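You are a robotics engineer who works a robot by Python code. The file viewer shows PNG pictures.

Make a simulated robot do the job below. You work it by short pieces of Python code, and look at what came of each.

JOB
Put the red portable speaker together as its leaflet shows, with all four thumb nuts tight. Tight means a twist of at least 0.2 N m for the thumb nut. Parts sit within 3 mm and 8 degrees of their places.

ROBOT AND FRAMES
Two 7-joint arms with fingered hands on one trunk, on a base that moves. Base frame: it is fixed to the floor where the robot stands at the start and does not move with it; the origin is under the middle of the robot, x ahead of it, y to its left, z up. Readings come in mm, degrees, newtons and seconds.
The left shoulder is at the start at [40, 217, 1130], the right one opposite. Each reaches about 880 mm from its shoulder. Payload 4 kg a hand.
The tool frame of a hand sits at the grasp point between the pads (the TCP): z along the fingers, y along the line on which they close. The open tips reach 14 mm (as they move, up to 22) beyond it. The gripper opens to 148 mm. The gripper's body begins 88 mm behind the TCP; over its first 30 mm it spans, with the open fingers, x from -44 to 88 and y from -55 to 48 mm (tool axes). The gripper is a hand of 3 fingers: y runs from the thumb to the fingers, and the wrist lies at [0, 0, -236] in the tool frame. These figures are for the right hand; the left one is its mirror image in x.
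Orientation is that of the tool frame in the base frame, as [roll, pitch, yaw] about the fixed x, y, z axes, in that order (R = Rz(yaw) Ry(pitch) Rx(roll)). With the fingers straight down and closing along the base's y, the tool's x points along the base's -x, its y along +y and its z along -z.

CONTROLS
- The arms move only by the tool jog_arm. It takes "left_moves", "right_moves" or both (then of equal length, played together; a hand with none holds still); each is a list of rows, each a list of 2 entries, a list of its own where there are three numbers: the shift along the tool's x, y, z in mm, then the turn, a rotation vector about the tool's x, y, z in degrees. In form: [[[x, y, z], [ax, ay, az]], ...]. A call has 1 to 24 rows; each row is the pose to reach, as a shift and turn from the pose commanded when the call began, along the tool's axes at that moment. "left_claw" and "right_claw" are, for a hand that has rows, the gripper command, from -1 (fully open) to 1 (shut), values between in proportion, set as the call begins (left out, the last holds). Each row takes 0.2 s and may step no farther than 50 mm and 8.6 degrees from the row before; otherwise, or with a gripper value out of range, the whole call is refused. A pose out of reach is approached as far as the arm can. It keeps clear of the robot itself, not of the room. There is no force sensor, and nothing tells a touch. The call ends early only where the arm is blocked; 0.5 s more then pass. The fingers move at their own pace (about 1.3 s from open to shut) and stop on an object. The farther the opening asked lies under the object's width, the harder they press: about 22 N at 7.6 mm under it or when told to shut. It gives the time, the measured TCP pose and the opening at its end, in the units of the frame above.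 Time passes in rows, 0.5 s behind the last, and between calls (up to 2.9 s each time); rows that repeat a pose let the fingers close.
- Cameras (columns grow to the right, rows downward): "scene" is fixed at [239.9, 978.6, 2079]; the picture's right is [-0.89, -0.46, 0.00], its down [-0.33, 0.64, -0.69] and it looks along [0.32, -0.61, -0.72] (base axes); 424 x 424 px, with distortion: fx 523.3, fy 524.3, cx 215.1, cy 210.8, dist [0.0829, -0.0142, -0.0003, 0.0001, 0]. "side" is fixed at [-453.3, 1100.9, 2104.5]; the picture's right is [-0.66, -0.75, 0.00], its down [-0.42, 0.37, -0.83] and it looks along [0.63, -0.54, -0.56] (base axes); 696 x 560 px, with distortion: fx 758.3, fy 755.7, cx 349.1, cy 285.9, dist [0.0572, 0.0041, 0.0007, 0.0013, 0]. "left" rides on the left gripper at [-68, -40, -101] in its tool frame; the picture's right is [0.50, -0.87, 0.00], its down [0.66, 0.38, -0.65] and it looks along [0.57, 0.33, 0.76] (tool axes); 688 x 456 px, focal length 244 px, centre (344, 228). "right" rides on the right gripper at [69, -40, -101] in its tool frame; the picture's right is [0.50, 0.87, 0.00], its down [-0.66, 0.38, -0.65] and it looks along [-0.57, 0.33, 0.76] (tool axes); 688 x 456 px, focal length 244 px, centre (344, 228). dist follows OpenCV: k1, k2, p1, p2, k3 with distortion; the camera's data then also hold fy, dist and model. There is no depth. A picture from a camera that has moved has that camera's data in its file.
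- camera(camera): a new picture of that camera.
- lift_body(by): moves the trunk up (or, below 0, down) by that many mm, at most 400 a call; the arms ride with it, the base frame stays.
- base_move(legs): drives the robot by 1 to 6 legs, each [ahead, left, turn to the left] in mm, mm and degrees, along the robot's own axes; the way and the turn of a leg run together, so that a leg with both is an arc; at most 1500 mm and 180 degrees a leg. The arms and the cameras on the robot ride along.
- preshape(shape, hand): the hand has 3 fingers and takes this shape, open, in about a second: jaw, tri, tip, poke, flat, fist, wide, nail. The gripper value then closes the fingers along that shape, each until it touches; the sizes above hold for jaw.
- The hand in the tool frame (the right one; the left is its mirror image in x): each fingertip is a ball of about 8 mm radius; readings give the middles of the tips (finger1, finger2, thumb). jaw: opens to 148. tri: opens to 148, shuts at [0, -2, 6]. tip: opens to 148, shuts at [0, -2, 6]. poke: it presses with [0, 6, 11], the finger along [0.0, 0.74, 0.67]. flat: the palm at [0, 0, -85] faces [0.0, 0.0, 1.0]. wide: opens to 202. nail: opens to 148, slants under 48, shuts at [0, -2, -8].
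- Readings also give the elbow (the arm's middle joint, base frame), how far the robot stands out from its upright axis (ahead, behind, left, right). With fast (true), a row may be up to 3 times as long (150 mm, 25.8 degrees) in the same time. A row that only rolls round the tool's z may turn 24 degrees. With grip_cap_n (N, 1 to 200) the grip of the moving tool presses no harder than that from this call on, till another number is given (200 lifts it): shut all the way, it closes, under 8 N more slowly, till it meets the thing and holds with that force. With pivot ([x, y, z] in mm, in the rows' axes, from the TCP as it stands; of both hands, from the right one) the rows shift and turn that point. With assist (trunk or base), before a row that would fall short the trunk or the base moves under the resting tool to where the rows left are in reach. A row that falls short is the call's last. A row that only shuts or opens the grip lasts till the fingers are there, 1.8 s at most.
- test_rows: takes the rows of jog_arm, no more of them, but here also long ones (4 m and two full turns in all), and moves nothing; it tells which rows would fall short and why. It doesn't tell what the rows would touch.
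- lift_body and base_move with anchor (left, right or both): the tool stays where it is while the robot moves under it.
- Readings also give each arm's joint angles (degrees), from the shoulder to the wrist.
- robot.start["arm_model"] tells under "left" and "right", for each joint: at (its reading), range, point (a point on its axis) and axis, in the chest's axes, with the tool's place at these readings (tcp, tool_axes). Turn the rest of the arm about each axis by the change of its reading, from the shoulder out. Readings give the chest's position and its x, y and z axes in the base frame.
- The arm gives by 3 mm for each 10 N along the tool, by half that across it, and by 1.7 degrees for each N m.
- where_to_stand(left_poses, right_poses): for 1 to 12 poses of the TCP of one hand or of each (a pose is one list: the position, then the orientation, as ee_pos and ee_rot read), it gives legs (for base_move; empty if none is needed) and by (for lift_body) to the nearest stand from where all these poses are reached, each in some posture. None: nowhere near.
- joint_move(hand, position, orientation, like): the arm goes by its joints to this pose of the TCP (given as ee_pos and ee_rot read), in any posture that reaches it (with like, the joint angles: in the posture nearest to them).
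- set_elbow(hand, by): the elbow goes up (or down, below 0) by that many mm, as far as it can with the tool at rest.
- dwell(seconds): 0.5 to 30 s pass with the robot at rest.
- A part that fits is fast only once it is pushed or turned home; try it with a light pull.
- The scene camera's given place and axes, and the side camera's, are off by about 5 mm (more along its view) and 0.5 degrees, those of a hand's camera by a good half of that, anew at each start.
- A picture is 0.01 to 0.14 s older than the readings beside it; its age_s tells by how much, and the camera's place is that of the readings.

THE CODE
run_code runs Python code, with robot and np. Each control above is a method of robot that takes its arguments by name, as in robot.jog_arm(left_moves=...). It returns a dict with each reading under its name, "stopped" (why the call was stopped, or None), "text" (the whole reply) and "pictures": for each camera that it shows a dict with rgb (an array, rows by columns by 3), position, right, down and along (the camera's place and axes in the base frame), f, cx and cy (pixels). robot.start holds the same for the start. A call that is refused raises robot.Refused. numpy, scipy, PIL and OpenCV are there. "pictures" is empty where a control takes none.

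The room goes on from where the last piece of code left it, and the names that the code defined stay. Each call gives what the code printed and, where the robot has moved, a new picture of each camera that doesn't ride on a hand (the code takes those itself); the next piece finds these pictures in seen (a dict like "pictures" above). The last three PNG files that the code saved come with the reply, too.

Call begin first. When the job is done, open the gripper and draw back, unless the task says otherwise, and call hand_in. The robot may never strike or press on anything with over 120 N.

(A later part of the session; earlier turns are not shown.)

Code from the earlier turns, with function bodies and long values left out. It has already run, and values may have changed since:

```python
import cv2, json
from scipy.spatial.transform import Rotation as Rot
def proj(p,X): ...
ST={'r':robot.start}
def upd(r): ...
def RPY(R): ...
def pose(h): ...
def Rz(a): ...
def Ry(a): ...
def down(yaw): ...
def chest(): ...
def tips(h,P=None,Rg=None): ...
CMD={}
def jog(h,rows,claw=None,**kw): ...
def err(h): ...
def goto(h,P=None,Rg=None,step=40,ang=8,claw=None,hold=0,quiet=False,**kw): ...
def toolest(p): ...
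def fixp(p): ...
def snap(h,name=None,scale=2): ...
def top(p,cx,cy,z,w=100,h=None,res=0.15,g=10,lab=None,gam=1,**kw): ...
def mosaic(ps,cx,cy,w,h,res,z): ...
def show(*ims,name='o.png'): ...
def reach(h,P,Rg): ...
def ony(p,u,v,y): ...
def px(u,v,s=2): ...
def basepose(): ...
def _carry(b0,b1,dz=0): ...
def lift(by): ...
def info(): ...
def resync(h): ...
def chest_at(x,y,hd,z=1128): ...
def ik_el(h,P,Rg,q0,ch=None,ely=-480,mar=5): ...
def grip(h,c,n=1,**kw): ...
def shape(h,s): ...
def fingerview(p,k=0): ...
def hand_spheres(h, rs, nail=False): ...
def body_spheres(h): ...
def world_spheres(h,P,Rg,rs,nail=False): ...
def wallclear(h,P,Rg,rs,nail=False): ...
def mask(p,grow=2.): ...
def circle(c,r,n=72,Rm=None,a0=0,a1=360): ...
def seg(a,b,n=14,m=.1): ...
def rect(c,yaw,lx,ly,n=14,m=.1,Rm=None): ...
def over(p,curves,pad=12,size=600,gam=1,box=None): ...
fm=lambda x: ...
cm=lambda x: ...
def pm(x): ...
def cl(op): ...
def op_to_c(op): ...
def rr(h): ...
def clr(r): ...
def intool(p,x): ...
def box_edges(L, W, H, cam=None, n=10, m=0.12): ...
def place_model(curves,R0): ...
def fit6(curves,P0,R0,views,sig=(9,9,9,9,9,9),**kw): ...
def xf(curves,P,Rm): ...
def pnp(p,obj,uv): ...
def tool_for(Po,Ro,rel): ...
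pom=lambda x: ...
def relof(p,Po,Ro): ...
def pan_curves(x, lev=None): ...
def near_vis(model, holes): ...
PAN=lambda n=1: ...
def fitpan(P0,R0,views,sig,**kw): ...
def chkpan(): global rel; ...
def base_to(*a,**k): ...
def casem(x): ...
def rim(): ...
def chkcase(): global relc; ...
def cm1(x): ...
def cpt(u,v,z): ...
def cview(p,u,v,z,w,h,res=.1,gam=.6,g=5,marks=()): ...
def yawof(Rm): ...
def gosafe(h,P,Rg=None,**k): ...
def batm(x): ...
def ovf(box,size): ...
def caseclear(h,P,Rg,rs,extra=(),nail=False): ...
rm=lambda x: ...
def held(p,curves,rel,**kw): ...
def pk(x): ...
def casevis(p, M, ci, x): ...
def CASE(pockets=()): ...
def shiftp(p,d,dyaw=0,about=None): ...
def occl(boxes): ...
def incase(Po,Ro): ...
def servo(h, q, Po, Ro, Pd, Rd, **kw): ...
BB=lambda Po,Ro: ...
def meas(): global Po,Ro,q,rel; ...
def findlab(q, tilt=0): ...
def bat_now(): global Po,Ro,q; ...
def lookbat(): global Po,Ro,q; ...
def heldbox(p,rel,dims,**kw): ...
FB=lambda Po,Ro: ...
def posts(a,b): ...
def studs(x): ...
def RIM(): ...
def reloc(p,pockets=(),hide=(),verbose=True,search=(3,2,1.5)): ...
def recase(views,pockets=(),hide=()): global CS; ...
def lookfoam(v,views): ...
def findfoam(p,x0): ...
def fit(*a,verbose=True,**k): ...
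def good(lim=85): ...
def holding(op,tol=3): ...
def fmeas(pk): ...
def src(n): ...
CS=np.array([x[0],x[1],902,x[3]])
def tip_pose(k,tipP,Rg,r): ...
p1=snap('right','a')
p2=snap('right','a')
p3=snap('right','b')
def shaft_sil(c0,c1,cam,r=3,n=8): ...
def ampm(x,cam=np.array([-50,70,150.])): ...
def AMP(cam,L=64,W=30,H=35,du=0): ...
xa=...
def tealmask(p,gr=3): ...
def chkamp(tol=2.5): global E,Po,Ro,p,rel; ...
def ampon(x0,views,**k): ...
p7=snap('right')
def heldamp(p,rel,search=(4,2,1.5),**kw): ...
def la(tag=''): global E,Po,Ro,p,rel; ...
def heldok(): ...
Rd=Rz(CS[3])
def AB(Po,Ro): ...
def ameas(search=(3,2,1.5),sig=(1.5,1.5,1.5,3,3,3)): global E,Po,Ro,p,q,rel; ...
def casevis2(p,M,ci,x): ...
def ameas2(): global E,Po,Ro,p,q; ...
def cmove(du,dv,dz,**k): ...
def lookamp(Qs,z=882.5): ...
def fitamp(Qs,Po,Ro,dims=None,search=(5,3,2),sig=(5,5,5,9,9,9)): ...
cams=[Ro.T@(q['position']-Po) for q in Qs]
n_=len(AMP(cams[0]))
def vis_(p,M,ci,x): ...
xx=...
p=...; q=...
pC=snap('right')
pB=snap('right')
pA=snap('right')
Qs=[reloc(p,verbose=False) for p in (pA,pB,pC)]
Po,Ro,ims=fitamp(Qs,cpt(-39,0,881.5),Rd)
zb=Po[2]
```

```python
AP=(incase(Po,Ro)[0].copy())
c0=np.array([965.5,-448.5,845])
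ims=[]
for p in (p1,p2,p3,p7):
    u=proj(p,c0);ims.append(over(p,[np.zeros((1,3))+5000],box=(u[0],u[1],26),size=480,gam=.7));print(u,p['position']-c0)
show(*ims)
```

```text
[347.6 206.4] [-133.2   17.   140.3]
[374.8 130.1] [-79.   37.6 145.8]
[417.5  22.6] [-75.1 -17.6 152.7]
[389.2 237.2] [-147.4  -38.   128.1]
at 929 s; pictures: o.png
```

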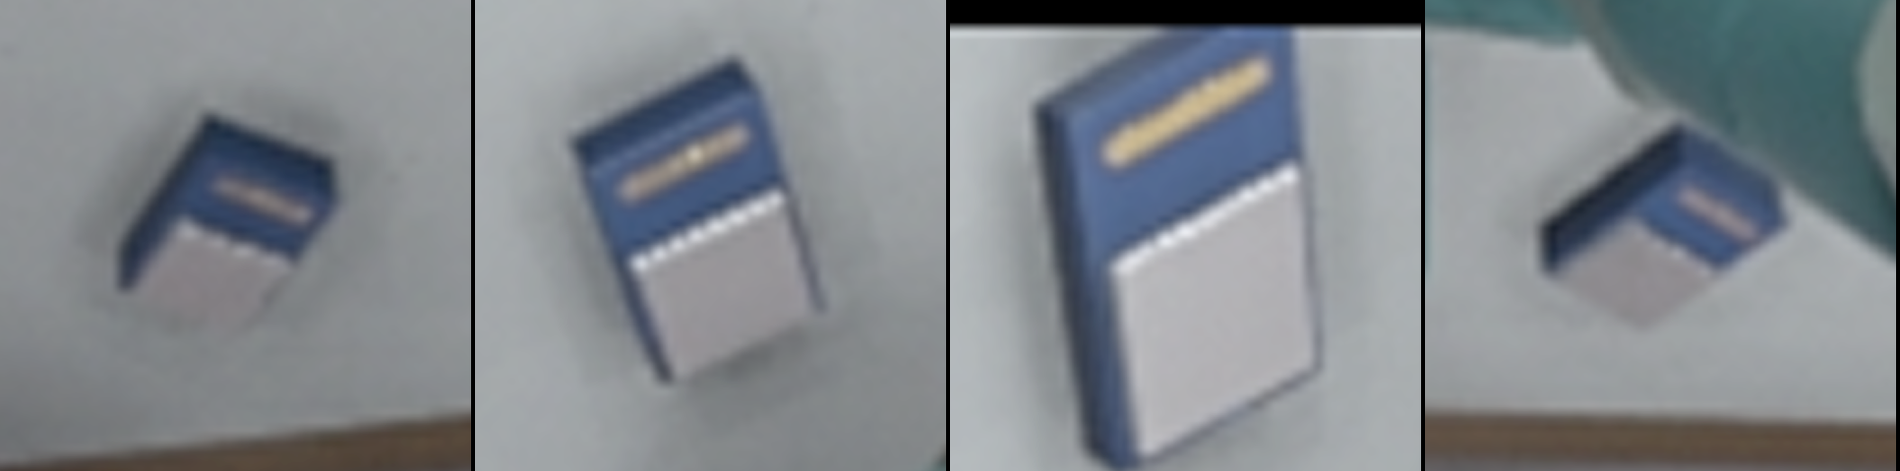

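```python
def MOD(cam,L=18,W=12.5,H=4.5,sh=1.2):
    # origin: centre of the blue top face, +x = antenna end
    c=[];K=lambda a,b,z:np.array([a*L/2,b*W/2,z]);cs=[(1,1),(-1,1),(-1,-1),(1,-1)]
    vx=lambda a:cam[0]*a>L/2;vy=lambda b:cam[1]*b>W/2
    for i in range(4):
        a,b=cs[i],cs[(i+1)%4];f=vy(a[1]) if a[1]==b[1] else vx(a[0])
        if f: c.append(seg(K(*a,-H),K(*b,-H),12,.12))
        elif a[1]==b[1]: c.append(seg([L/2-1,a[1]*W/2,0],[3,a[1]*W/2,0],6,.02))
        elif a[0]>0: c.append(seg(K(*a,0),K(*b,0),12,.12))
        if vx(a[0])!=vy(a[1]): c.append(seg(K(*a,0),K(*a,-H),3,.25))
    return c
def fitmod(Qs,x0,free=False,search=(3,2,1.5),extra=None):
    cams=[Rz(-x0[3])@(q['position']-x0[:3]) for q in Qs];ids=np.concatenate([[k]*len(MOD(c)) for k,c in enumerate(cams)])
    vis=lambda p,M,ci,x:ids[ci]==[i for i,q in enumerate(Qs) if q is p][0]
    m=lambda x:xf(sum([MOD(c,*(x[4:] if free else MD)) for c in cams],[]),x[:3],Rz(x[3]))
    x=fit(m,list(x0[:4])+(list(MD) if free else []),Qs,sig=[5,5,1,15]+([2,2,3] if free else []),search=search,vis=vis,thr=6)
    return x,[over(q,xf(MOD(c,*(x[4:] if free else MD)),x[:3],Rz(x[3])),size=480,gam=.7,pad=10) for q,c in zip(Qs,cams)]
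MD=(18,12.5,4.5)
for p in (p1,p2,p3,p7):
    x,ims_=fitmod([p],np.array([965.8,-448.8,846,145]),True,search=(4,3,2,1.5))
xm,ims=fitmod([p1,p2,p3],np.array([965.8,-448.8,846,145]),True,search=(4,3,2,1.5));show(*ims)
```

```text
fit [966.01, -449.54, 846.01, 143.0, 17.8, 12.59, 5.8] n [36] med 0.03 in 100%
fit [965.25, -448.93, 846.0, 142.88, 18.04, 12.84, 5.53] n [35] med 0.04 in 100%
fit [965.96, -448.6, 846.01, 143.12, 17.77, 13.04, 4.95] n [24] med 0.04 in 100%
fit [965.78, -448.2, 846.02, 143.31, 17.97, 12.84, 5.19] n [17] med 0.04 in 100%
fit [964.42, -448.49, 846.2, 143.05, 18.66, 12.91, 3.12] n [34, 35, 17] med 0.16 in 84%
at 929 s; pictures: o.png
```

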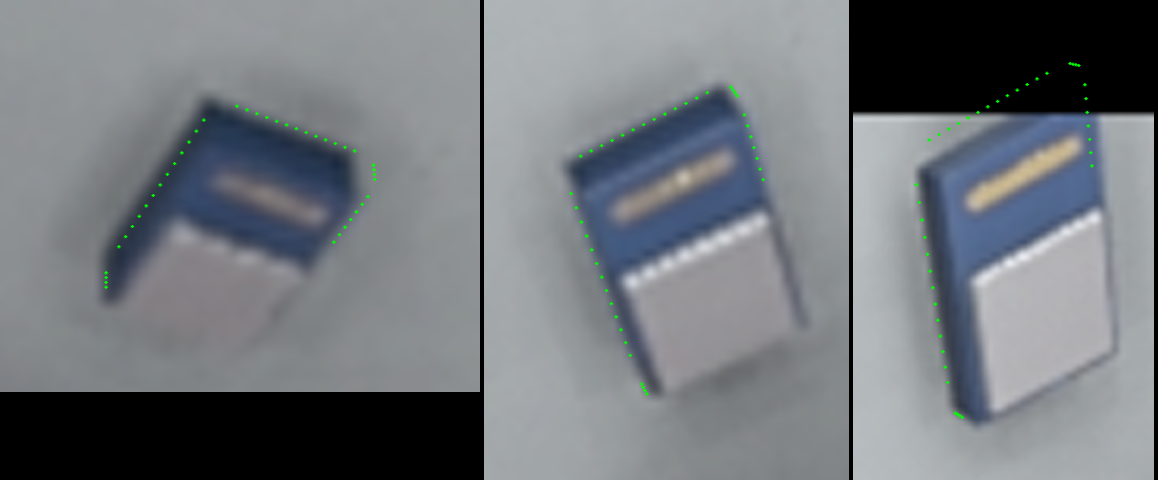

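```python
MD=(18,12.8,5)
gosafe('right',[520,-335,1010],down(-10),claw=clr(25))
base_to(165,-68,18);resync('right');resync('left');info()
RMOD=Ry(35)@down(150)
Rg=Rz(143)@RMOD
ch=chest();print(ik_el('right',np.array([960,-445,865.]),Rg,np.array(ST['r']['right_joint angles']),ch,ely=-500))
gosafe('right',[790,-380,985],Ry(-10)@down(-45),seg=40,ymin=-540);info()
gosafe('right',[900,-440,920],Rz(143)@Ry(22)@down(150),seg=40,ymin=-540);info()
p=snap('right','a')
```

```text
base [161.2 -69.   17.7] out [533.0, 276.0, 544.0, 587.0] err [1.5 3.2 0.4] [ 2.2  2.4 -0.6]
left [502.6, 306.2, 1076.8] [179.0, 0.1, -62.5] q [120.2, 49.2, -99.4, 107.6, -107.6, 120.5, 27.0] el [273.5, 462.6, 1267.3] open 147.6
right [717.6, -261.1, 1009.5] [179.9, -0.1, -170.9] q [111.1, 59.2, -100.0, 101.4, -117.6, 117.8, 100.8] el [549.4, -487.2, 1212.7] open 32.8
[161.1, -68.9, 17.7] [534.0, 276.0, 544.0, 587.0] [167.9, -67.8, 1140.4]
(array([  80.,   51.,  -88.,   55., -147.,   78.,  166.]), np.float64(0.0), array([ 586., -438., 1098.]))
left [502.0, 307.1, 1077.6] [179.0, 0.1, -62.5] q [120.2, 49.1, -99.3, 107.6, -107.6, 120.5, 27.0] el [272.3, 462.3, 1270.0] open 147.6
right [790.6, -383.0, 985.9] [172.7, 7.0, 134.6] q [103.6, 69.5, -94.0, 90.6, -127.1, 110.4, 137.8] el [510.8, -531.2, 1177.6] open 32.8
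[161.1, -68.9, 17.7] [556.0, 276.0, 543.0, 612.0] [167.5, -66.8, 1141.1]
left [501.8, 306.3, 1076.1] [179.0, 0.1, -62.6] q [120.3, 49.2, -99.3, 107.8, -107.6, 120.6, 27.1] el [274.5, 464.9, 1267.2] open 147.6
right [900.2, -440.2, 920.2] [168.6, 18.7, 111.2] q [91.5, 59.0, -92.4, 66.7, -136.9, 94.4, 156.0] el [559.1, -478.8, 1143.3] open 32.8
[161.1, -68.9, 17.7] [624.0, 276.0, 543.0, 623.0] [167.6, -66.8, 1141.1]
at 945 s; pictures: scene, side, a.png
```

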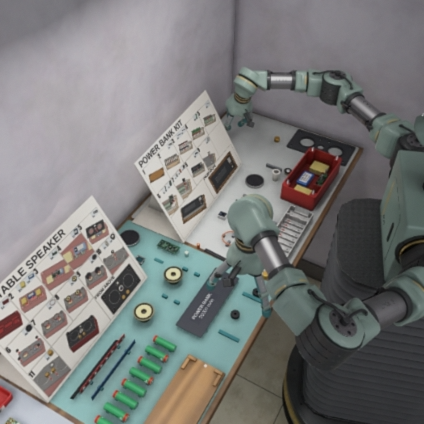

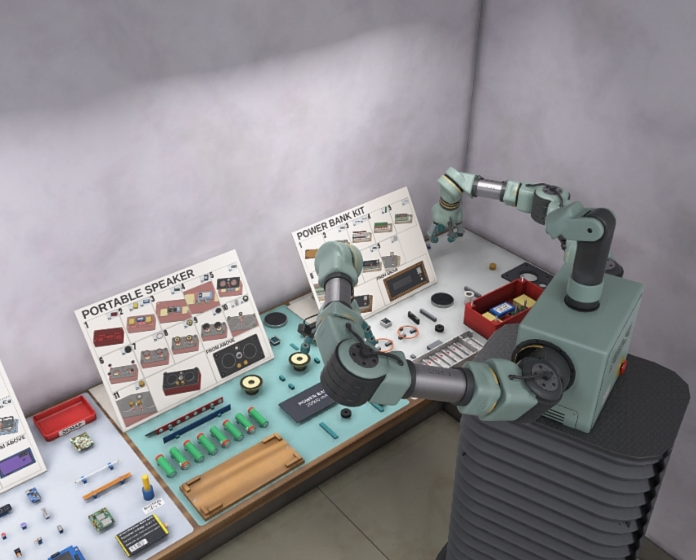

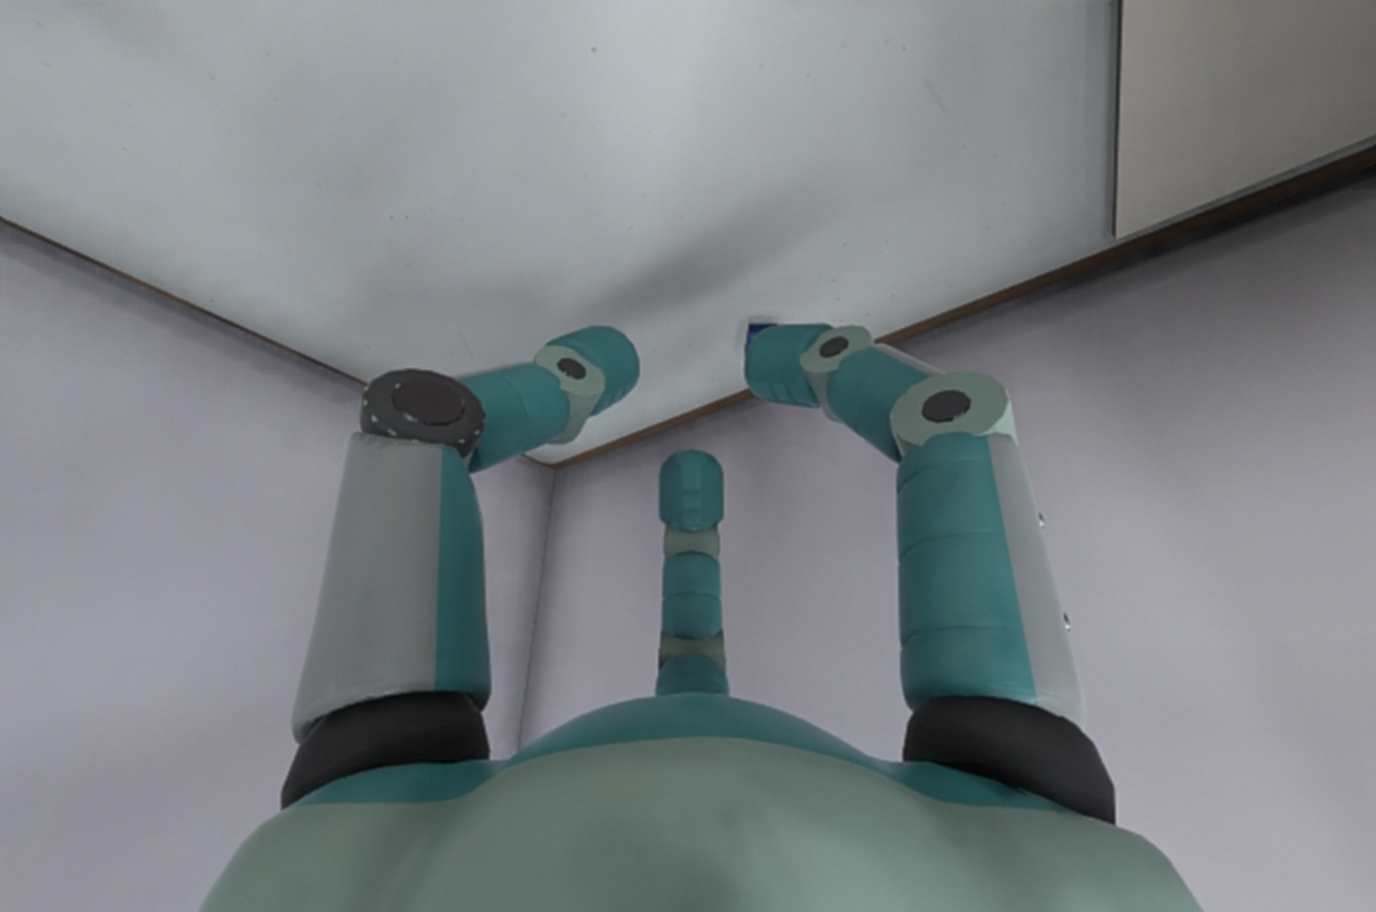

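```python
xm=np.array([965.7,-448.8,846.3,143.])
def pinch_pose(xm,dz=0,back=5.3,rc=14.5,tilt=35):
    Rg=Rz(xm[3])@Ry(tilt)@down(150)
    M=np.array([xm[0],xm[1],849.6+dz])+Rz(xm[3])@[back,0,0]
    return M-Rg@[.433*rc,-.25*rc,6],Rg
Pg,Rg=pinch_pose(xm);print(Pg,wallclear('right',Pg,Rg,20),wallclear('right',Pg+[0,0,25],Rg,20),reach('right',Pg,Rg))
gosafe('right',Pg+[-12,9,25],Rg,seg=30,claw=clr(21));info()
pa=snap('right')
x,ims=fitmod([pa],xm,search=(5,3,2));show(*ims,over(pa,[np.zeros((1,3))+5000],box=(344,170,80),size=800,gam=.7))
```

```text
[ 963.5 -447.1  858.7] {'right': np.float64(156.4), 'back': np.float64(11.4), 'table': np.float64(-1.0)} {'right': np.float64(156.4), 'back': np.float64(11.4), 'table': np.float64(24.0)} True
left [502.9, 307.3, 1075.7] [179.0, 0.1, -62.6] q [120.3, 49.2, -99.3, 107.7, -107.6, 120.6, 27.1] el [274.5, 464.9, 1267.2] open 147.6
right [951.5, -438.9, 884.4] [160.8, 29.6, 108.1] q [84.0, 53.8, -91.5, 62.5, -146.7, 81.5, 168.5] el [578.2, -453.7, 1113.9] open 25.0
[161.1, -68.9, 17.7] [666.0, 276.0, 543.0, 627.0] [169.0, -66.4, 1141.3]
fit [966.08, -449.81, 846.17, 143.16] n [30] med 0.03 in 100%
at 948 s; pictures: scene, side, o.png
```

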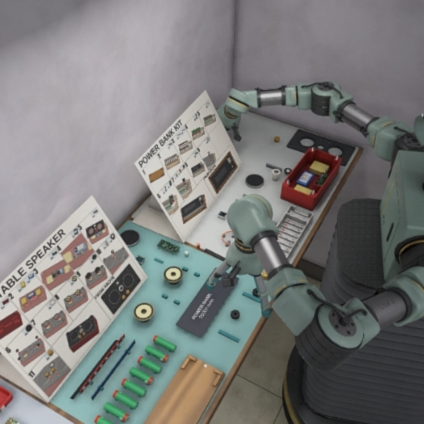

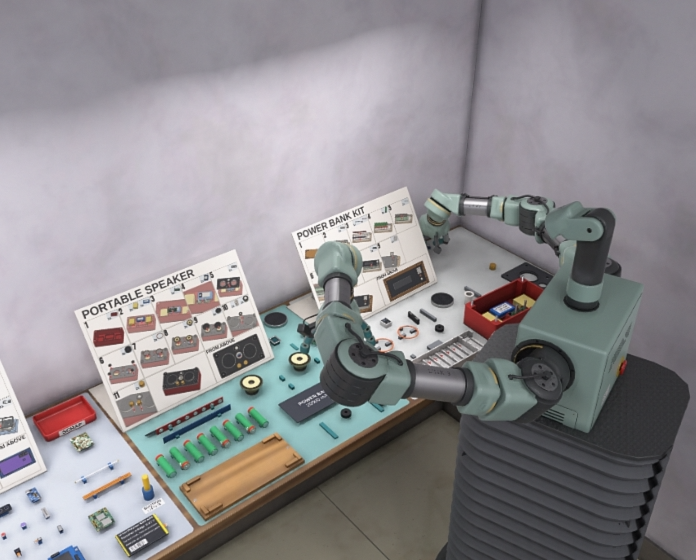

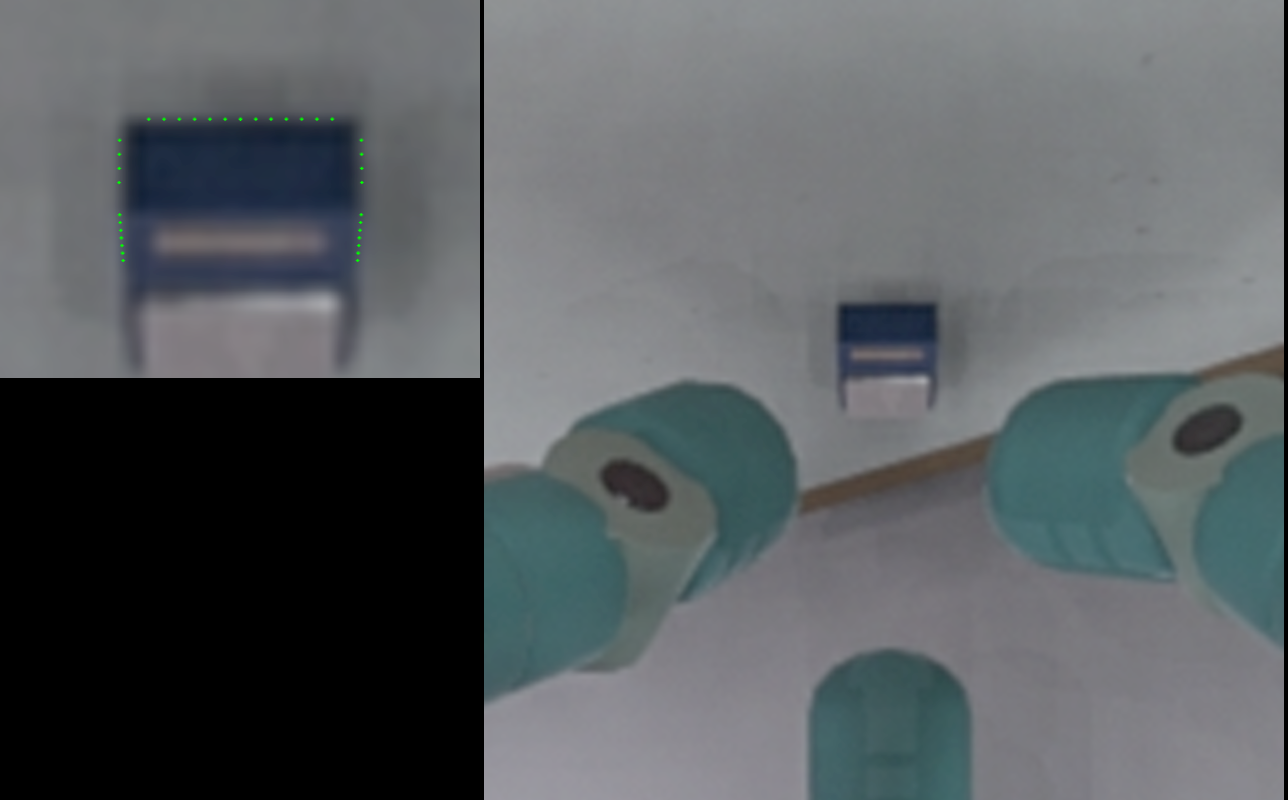

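```python
xm=np.array([965.7,-449.2,846.3,143.1])
Pg,Rg=pinch_pose(xm)
goto('right',Pg+[0,0,8],Rg,step=8,claw=clr(20))
for dz in (3,1.5,0.3):
    goto('right',Pg+[0,0,dz]);print(dz,err('right')[0],tips('right').round(1).tolist())
pb=snap('right');x,ims=fitmod([pb],xm,search=(4,2))
show(over(pb,xf(MOD(np.array([120,0,50.]),*MD),x[:3],Rz(x[3])),box=(344,195,60),size=800,gam=.7))
```

```text
3 [ 0.6  0.  -0.8] [[970.0, -430.8, 851.4], [979.7, -458.3, 868.4], [950.2, -457.6, 850.9]]
1.5 [-0.7  1.5 -0.7] [[968.7, -429.3, 850.0], [978.4, -456.8, 867.0], [948.8, -455.8, 849.6]]
0.3 [-0.7  1.5  0.7] [[968.7, -429.3, 850.2], [978.4, -456.8, 867.2], [950.0, -456.4, 849.6]]
fit [963.32, -447.51, 845.85, 143.13] n [24] med 0.03 in 100%
at 951 s; pictures: scene, side, o.png
```

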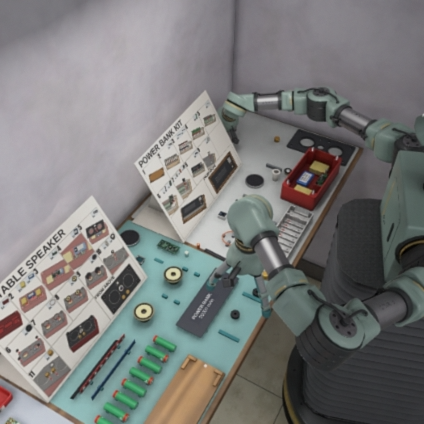

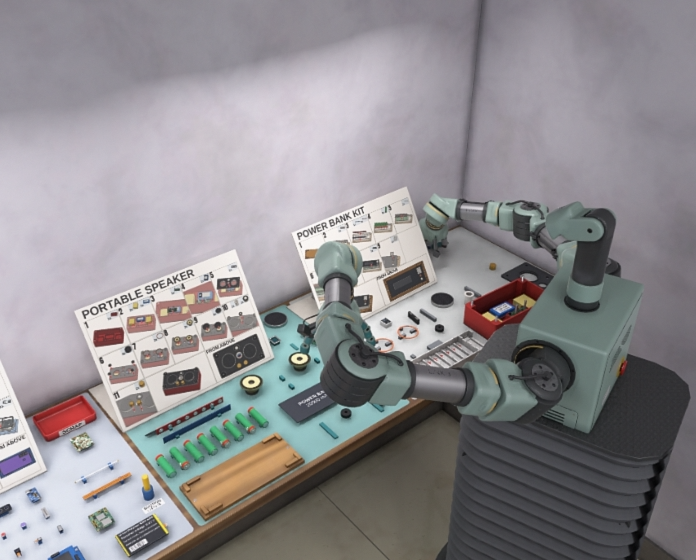

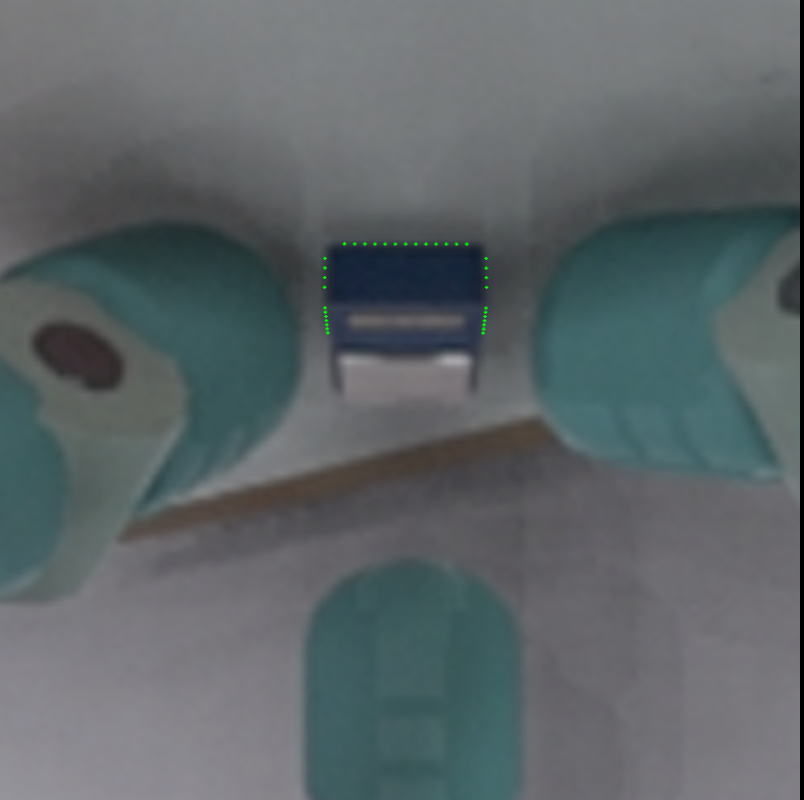

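```python
Rm_=Rz(143.1)
def mid():
    t=tips('right');return Rm_.T@((t[0]+t[2])/2-[965.7,-449.2,0])
goto('right',Pg+Rm_@[-1.3,.6,3]);print(mid())
goto('right',Pg+Rm_@[-1.3,.6,-.3]);print(mid(),err('right')[0])
p5=snap('right')
grip('right',clr(10),4,grip_cap_n=5);print(mid(),err('right')[0],rr('right'))
p6=snap('right')
goto('right',CMD['right'][0]+[0,0,5],step=2.5);print(mid(),rr('right'))
p7=snap('right')
NO=[np.zeros((1,3))+5000]
show(*[over(p,NO,box=(344,190,42),size=620,gam=.65) for p in (p5,p6,p7)])
```

```text
[  6.    0.5 852. ]
[  7.1   0.7 851. ] [-0.2  0.2  2.1]
[  1.9   1.3 851.5] [ 0.4 -0.5  0.2] (array([10.2,  7.9, 12.2]), array([5.1, 4.3, 5.3]))
[  1.5   2.1 856.2] (array([10.1,  9.7, 11.2]), array([4.8, 4.2, 5.1]))
at 955 s; pictures: scene, side, o.png
```

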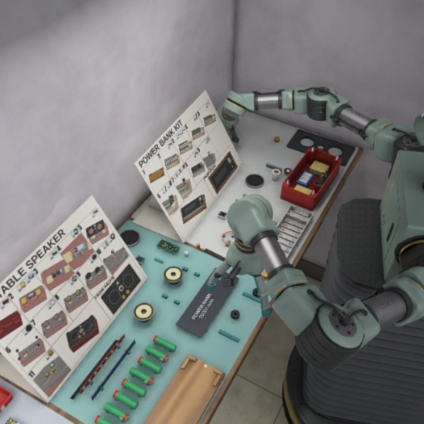

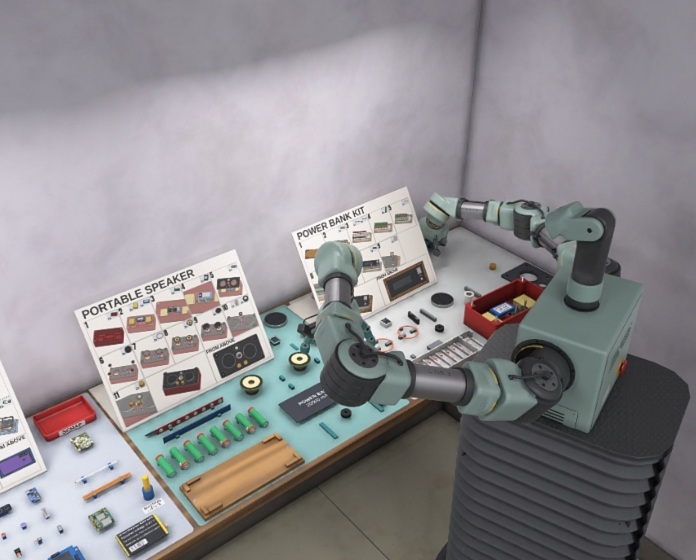

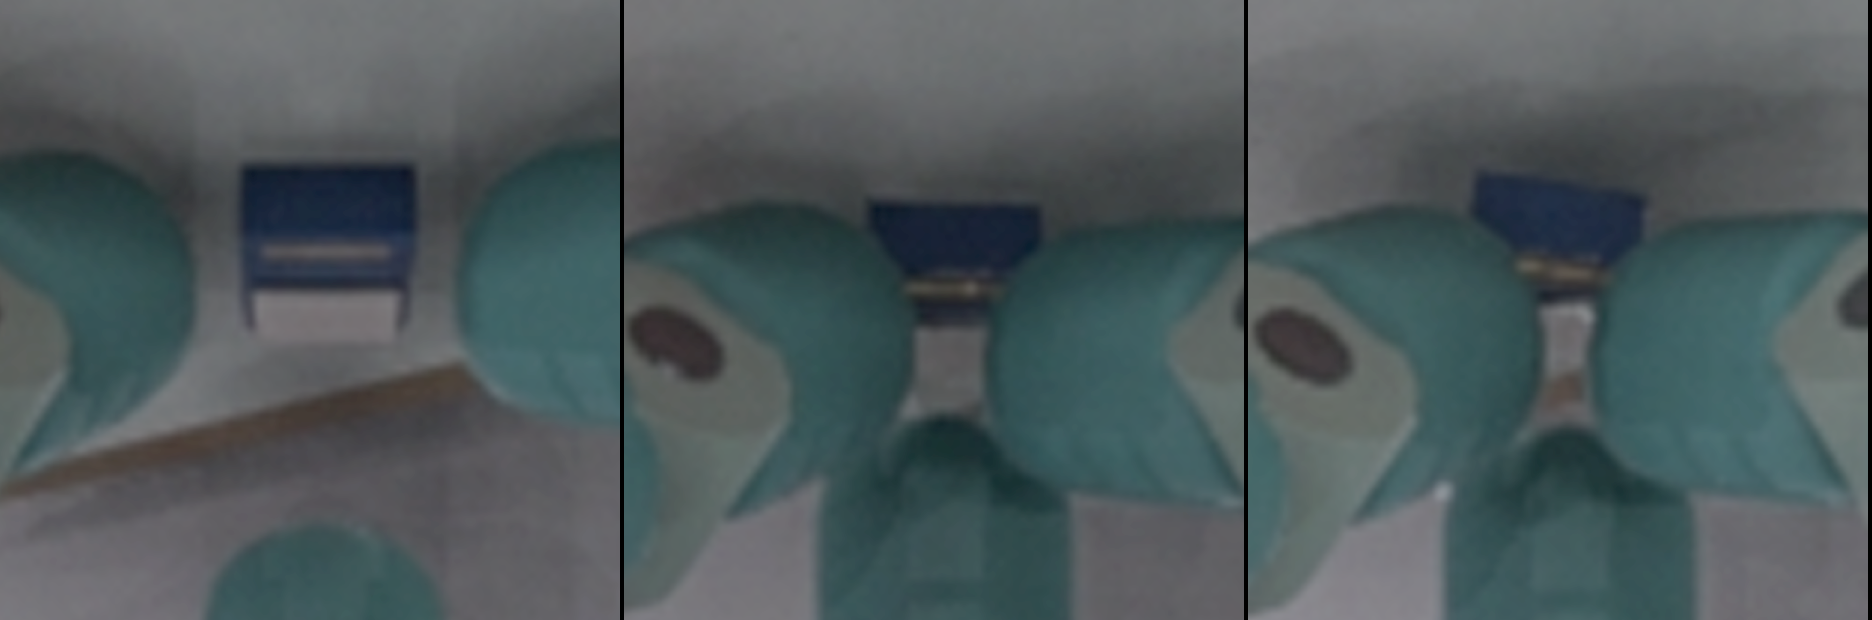

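```python
ims=[]
for k in range(3):
    upd(robot.dwell(seconds=2));p=snap('right');print(ST['r']['right_fingertips']);ims.append(over(p,NO,box=(344,190,42),size=620,gam=.65))
show(*ims)
```

```text
[[8.2, 5.9, 4.8], [-8.5, 4.7, 4.2], [-0.1, -11.2, 5.1]]
[[8.2, 5.9, 4.8], [-8.5, 4.7, 4.2], [-0.1, -11.2, 5.1]]
[[8.2, 5.9, 4.8], [-8.5, 4.7, 4.2], [-0.1, -11.2, 5.1]]
at 961 s; pictures: scene, side, o.png
```

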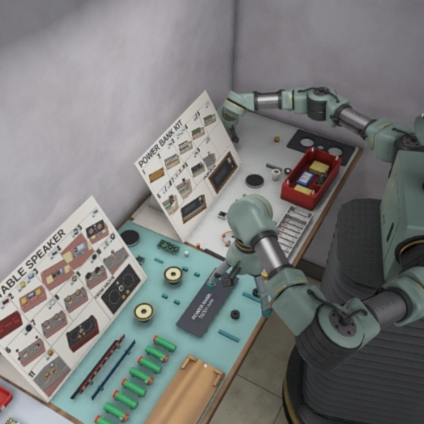

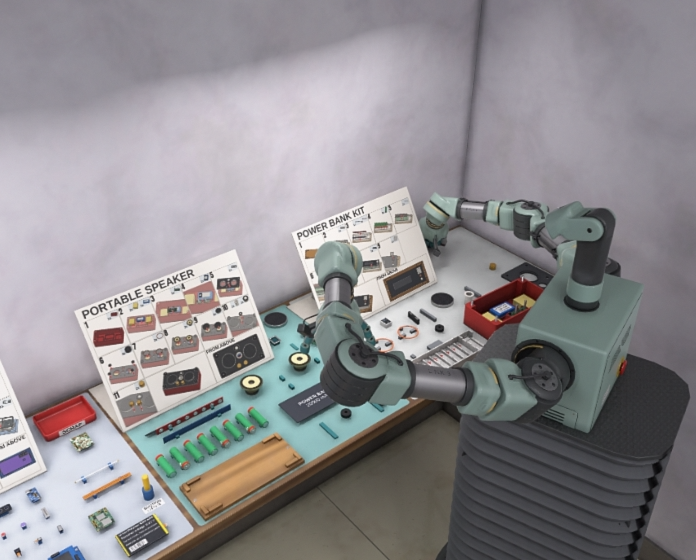

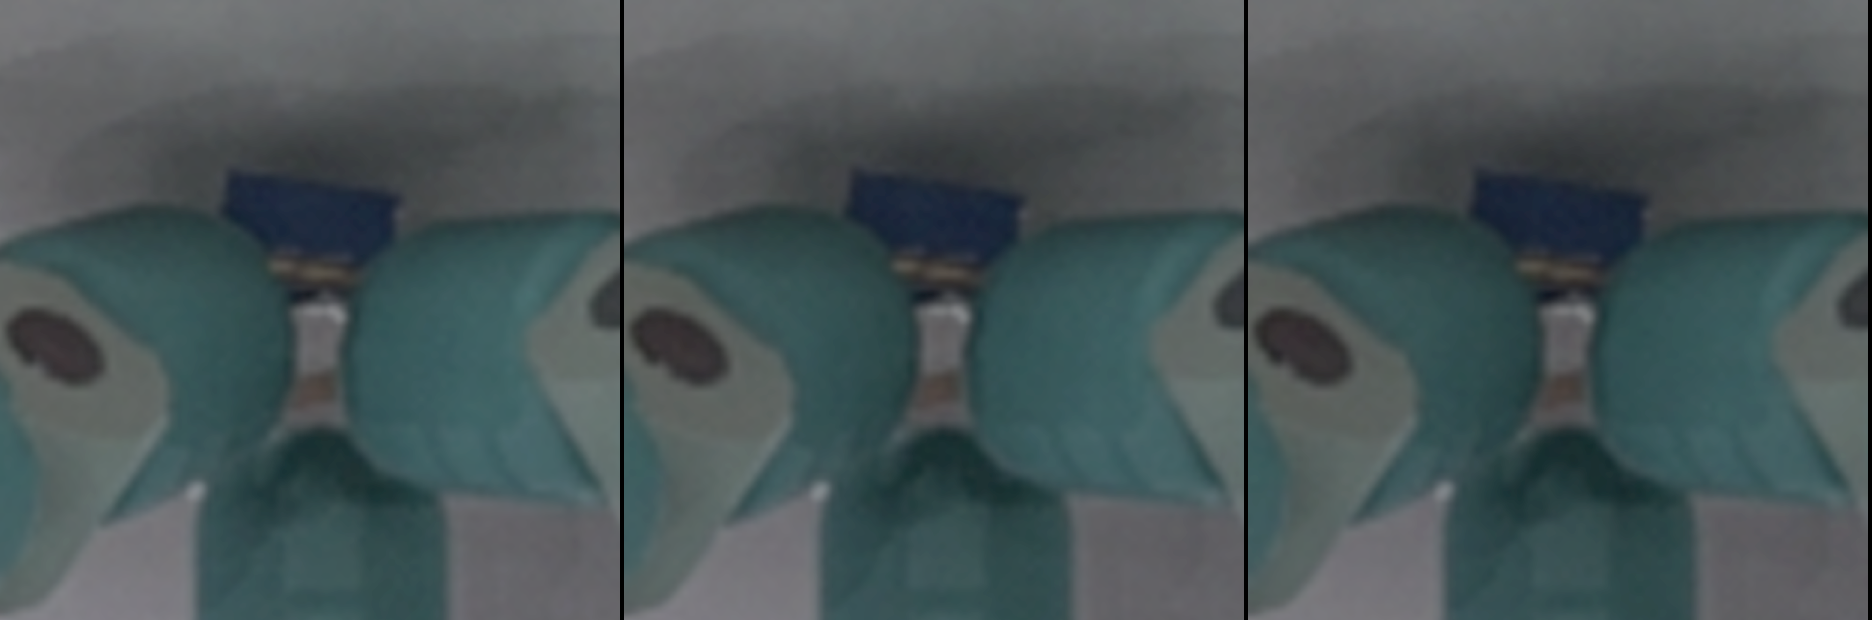

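```python
def bluefrac(p):
    im=p['rgb'][168:186,333:356].astype(int);return float(((im[...,2]-im[...,0]>14)&(im[...,2]-im[...,1]>10)).mean())
ims=[]
def lm(tag=''):
    global p
    p=snap('right');b=bluefrac(p);print(tag,round(b,2),ST['r']['right_fingertips'],ST['r']['right_elbow'],pose('right')[0]);ims.append(over(p,NO,box=(344,190,42),size=480,gam=.65))
    if b<.15: show(*ims[-4:]);raise RuntimeError('module not seen')
lm()
gosafe('right',CMD['right'][0]+[-25,0,2],step=6);lm()
base_to(60,-60,17.7);resync('right');resync('left');lm()
gosafe('right',[790,-435,866],step=10,seg=40);lm();info()
show(*ims)
```

```text
0.39 [[8.2, 5.9, 4.8], [-8.5, 4.7, 4.2], [-0.1, -11.2, 5.1]] [585.7, -441.2, 1099.0] [ 964.6 -450.1  862.9]
 0.38 [[8.2, 5.9, 4.8], [-8.5, 4.7, 4.2], [-0.1, -11.2, 5.1]] [570.2, -464.5, 1107.9] [ 939.2 -450.8  863.5]
base [ 59.9 -59.   17.7] out [648.0, 276.0, 543.0, 627.0] err [-1.8 -2.6  0.2] [-0.3 -1.9 -1.4]
 0.0 [[9.1, 4.0, 6.7], [-9.3, 4.7, 5.4], [-0.3, -10.2, 5.7]] [463.4, -455.8, 1105.8] [ 839.3 -442.4  864.1]
Traceback (most recent call last):
  File "code155", line 11, in <module>
    base_to(60,-60,17.7);resync('right');resync('left');lm()
                                                        ~~^^
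  File "code155", line 8, in lm
    if b<.15: show(*ims[-4:]);raise RuntimeError('module not seen')
                              ^^^^^^^^^^^^^^^^^^^^^^^^^^^^^^^^^^^^^
RuntimeError: module not seen
at 967 s; pictures: scene, side, o.png
```

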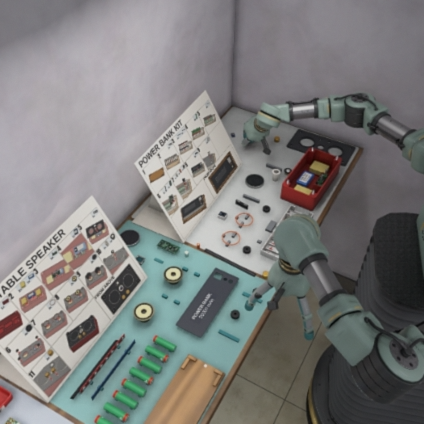

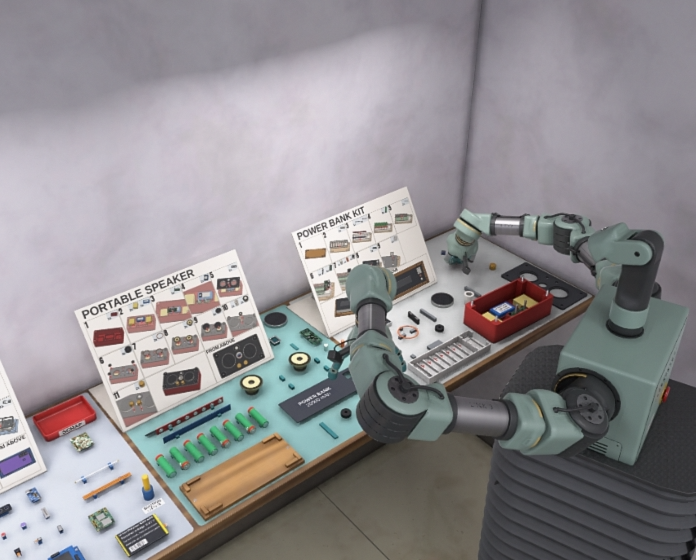

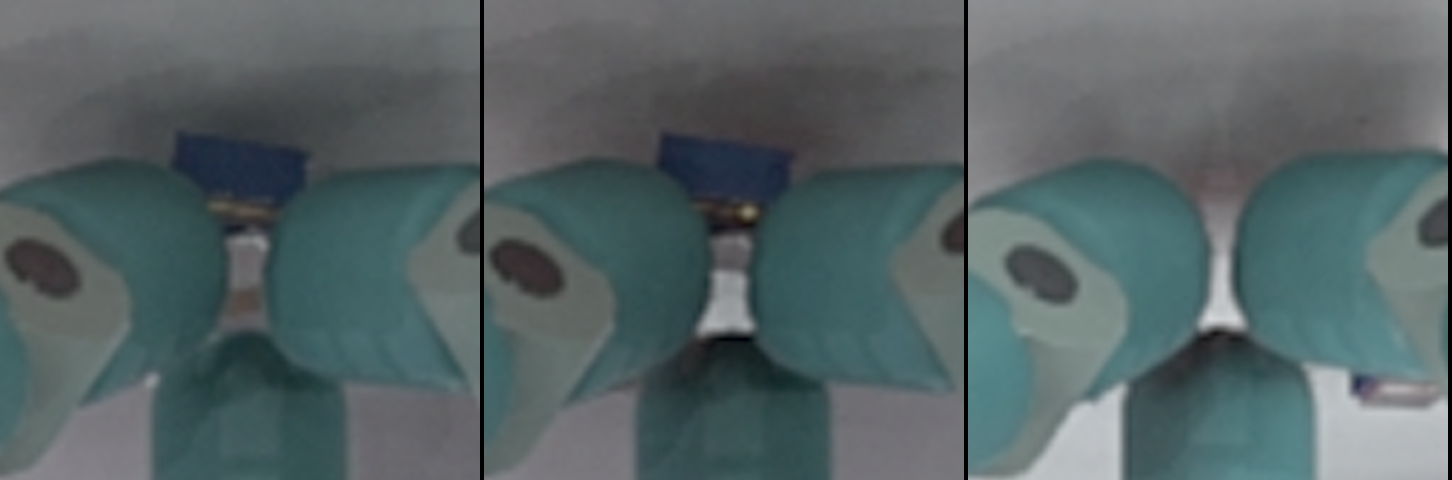

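```python
goto('right',CMD['right'][0]+[0,0,25],claw=clr(22))
base_to(135,-62,17.7);resync('right');resync('left');info()
p=snap('right')
show(top(p,940,-455,844,w=100,h=100,res=.15,gam=.7),over(p,NO,box=(344,170,80),size=660,gam=.7))
```

```text
base [138.6 -63.2  17.9] out [653.0, 276.0, 543.0, 637.0] err [-3.1  1.5  1.5] [-4.6 -0.8  0.7]
left [473.3, 312.2, 1078.9] [178.9, 0.1, -62.5] q [120.5, 49.2, -99.2, 107.9, -107.5, 120.8, 27.1] el [246.4, 469.5, 1273.2] open 147.6
right [913.9, -445.0, 889.8] [160.7, 29.7, 108.0] q [84.1, 56.8, -90.6, 65.8, -147.6, 82.7, 167.9] el [539.7, -463.1, 1118.4] open 26.8
[138.7, -63.2, 17.9] [653.0, 276.0, 544.0, 637.0] [139.8, -61.4, 1140.2]
at 972 s; pictures: scene, side, o.png
```

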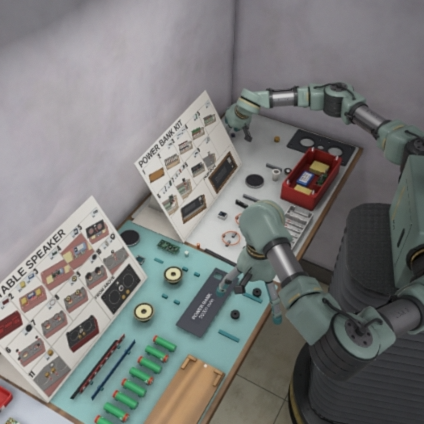

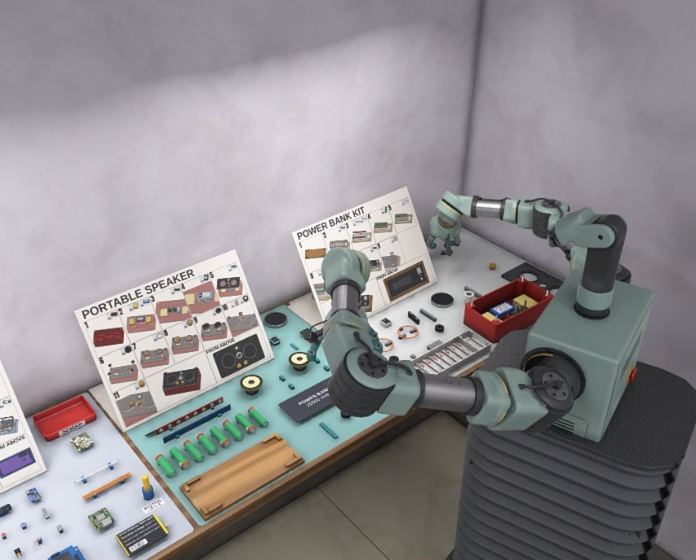

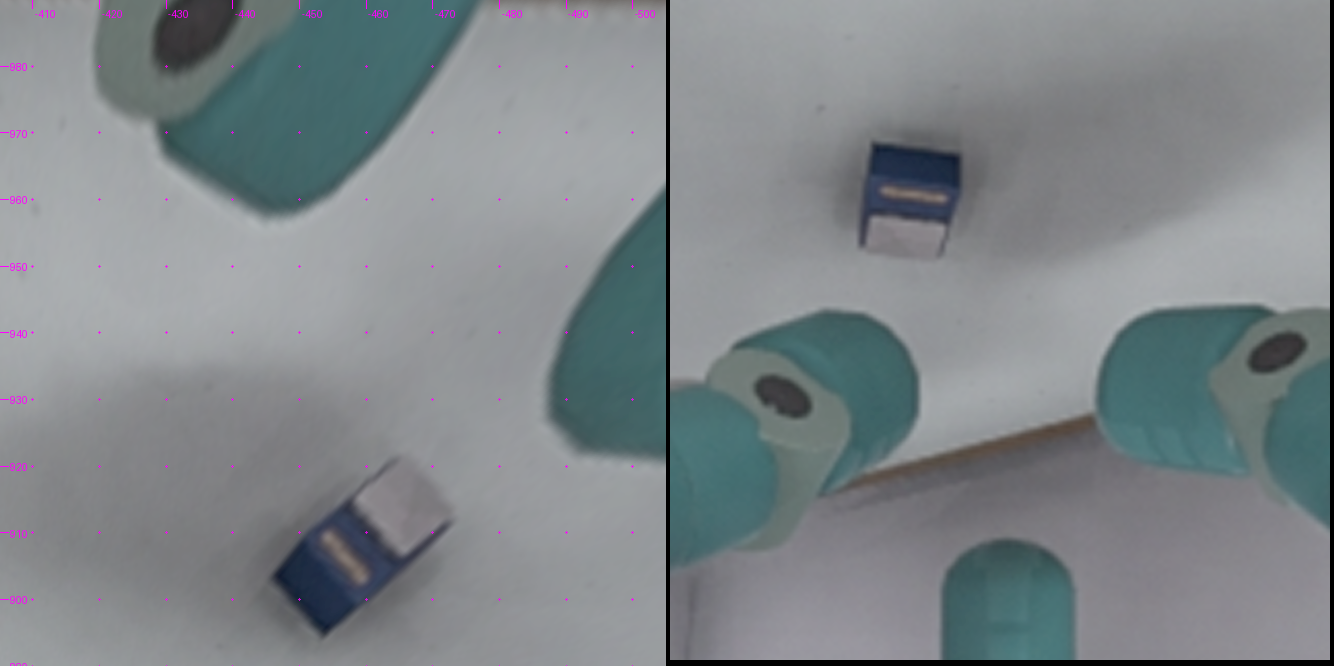

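```python
x,ims=fitmod([p],np.array([906.5,-457.5,846.3,133]),search=(6,3,2));pa=p
xm=x.copy()
def pinch_pose(xm,dz=0,back=5.3,rc=13.5,tilt=35):
    Rg=Rz(xm[3])@Ry(tilt)@down(30)
    M=np.array([xm[0],xm[1],849.6+dz])+Rz(xm[3])@[back,0,0]
    return M-Rg@[-.433*rc,-.25*rc,6],Rg
def roll(h,a):
    n=int(np.ceil(abs(a)/20));return jog(h,[[[0,0,0],[0,0,a*(i+1)/n]] for i in range(n)])
Pg,Rg=pinch_pose(xm)
goto('right',[885,-460,915],Rz(143)@Ry(20)@down(150));print(ST['r']['right_elbow'])
roll('right',-120);info();print(RPY(CMD['right'][1]),yawof(CMD['right'][1]))
```

```text
fit [907.34, -458.73, 846.33, 129.97] n [36] med 0.09 in 100%
[542.0, -463.6, 1139.3]
left [473.4, 312.1, 1079.0] [178.9, 0.1, -62.5] q [120.5, 49.2, -99.2, 107.9, -107.5, 120.8, 27.1] el [246.4, 469.5, 1273.2] open 147.6
right [886.3, -459.8, 914.6] [-160.0, -0.2, -126.7] q [96.4, 56.4, -103.6, 55.5, -124.6, 87.2, 30.7] el [543.6, -458.6, 1160.9] open 26.8
[138.7, -63.2, 17.9] [630.0, 276.0, 543.0, 674.0] [139.8, -61.5, 1140.2]
[-160.    0. -127.] 53.00000000000001
at 975 s; pictures: scene, side
```

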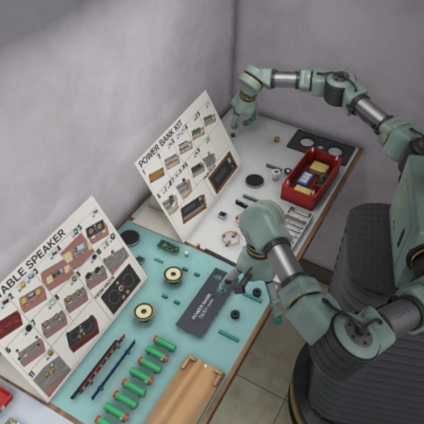

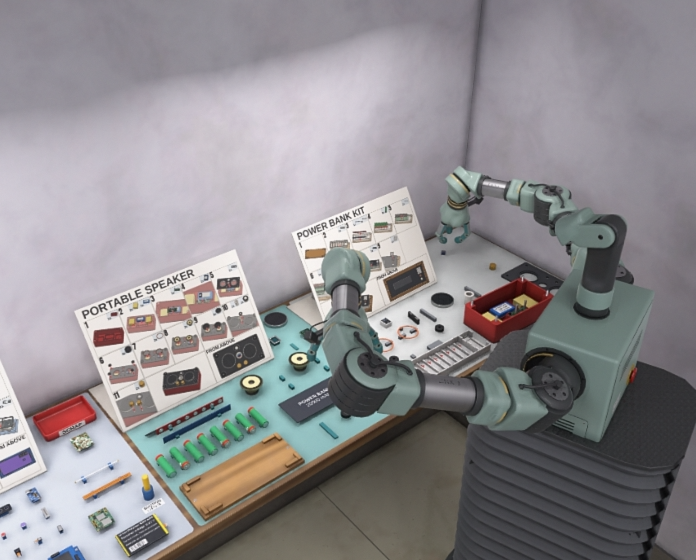

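```python
roll('right',-107)
gosafe('right',Pg+[0,0,22],Rg,seg=30,claw=clr(24));info()
pb=snap('right')
x,ims=fitmod([pb],xm,search=(5,3,2));xm,ims=fitmod([pa,pb],x)
show(*ims,over(pb,NO,box=(344,170,80),size=660,gam=.7))
```

```text
left [473.1, 312.1, 1079.0] [178.9, 0.1, -62.6] q [120.6, 49.3, -99.2, 108.0, -107.5, 120.8, 27.1] el [246.4, 469.5, 1273.2] open 147.6
right [905.8, -456.0, 880.7] [160.8, -30.0, -14.8] q [97.0, 51.4, -119.0, 61.5, -133.5, 77.6, -53.7] el [557.0, -435.6, 1158.1] open 30.9
[138.7, -63.2, 17.9] [692.0, 276.0, 544.0, 649.0] [139.8, -61.3, 1140.2]
fit [908.23, -458.12, 846.18, 135.15] n [12] med 0.13 in 100%
fit [907.96, -459.04, 845.81, 132.14] n [30, 13] med 0.17 in 88%
at 979 s; pictures: scene, side, o.png
```

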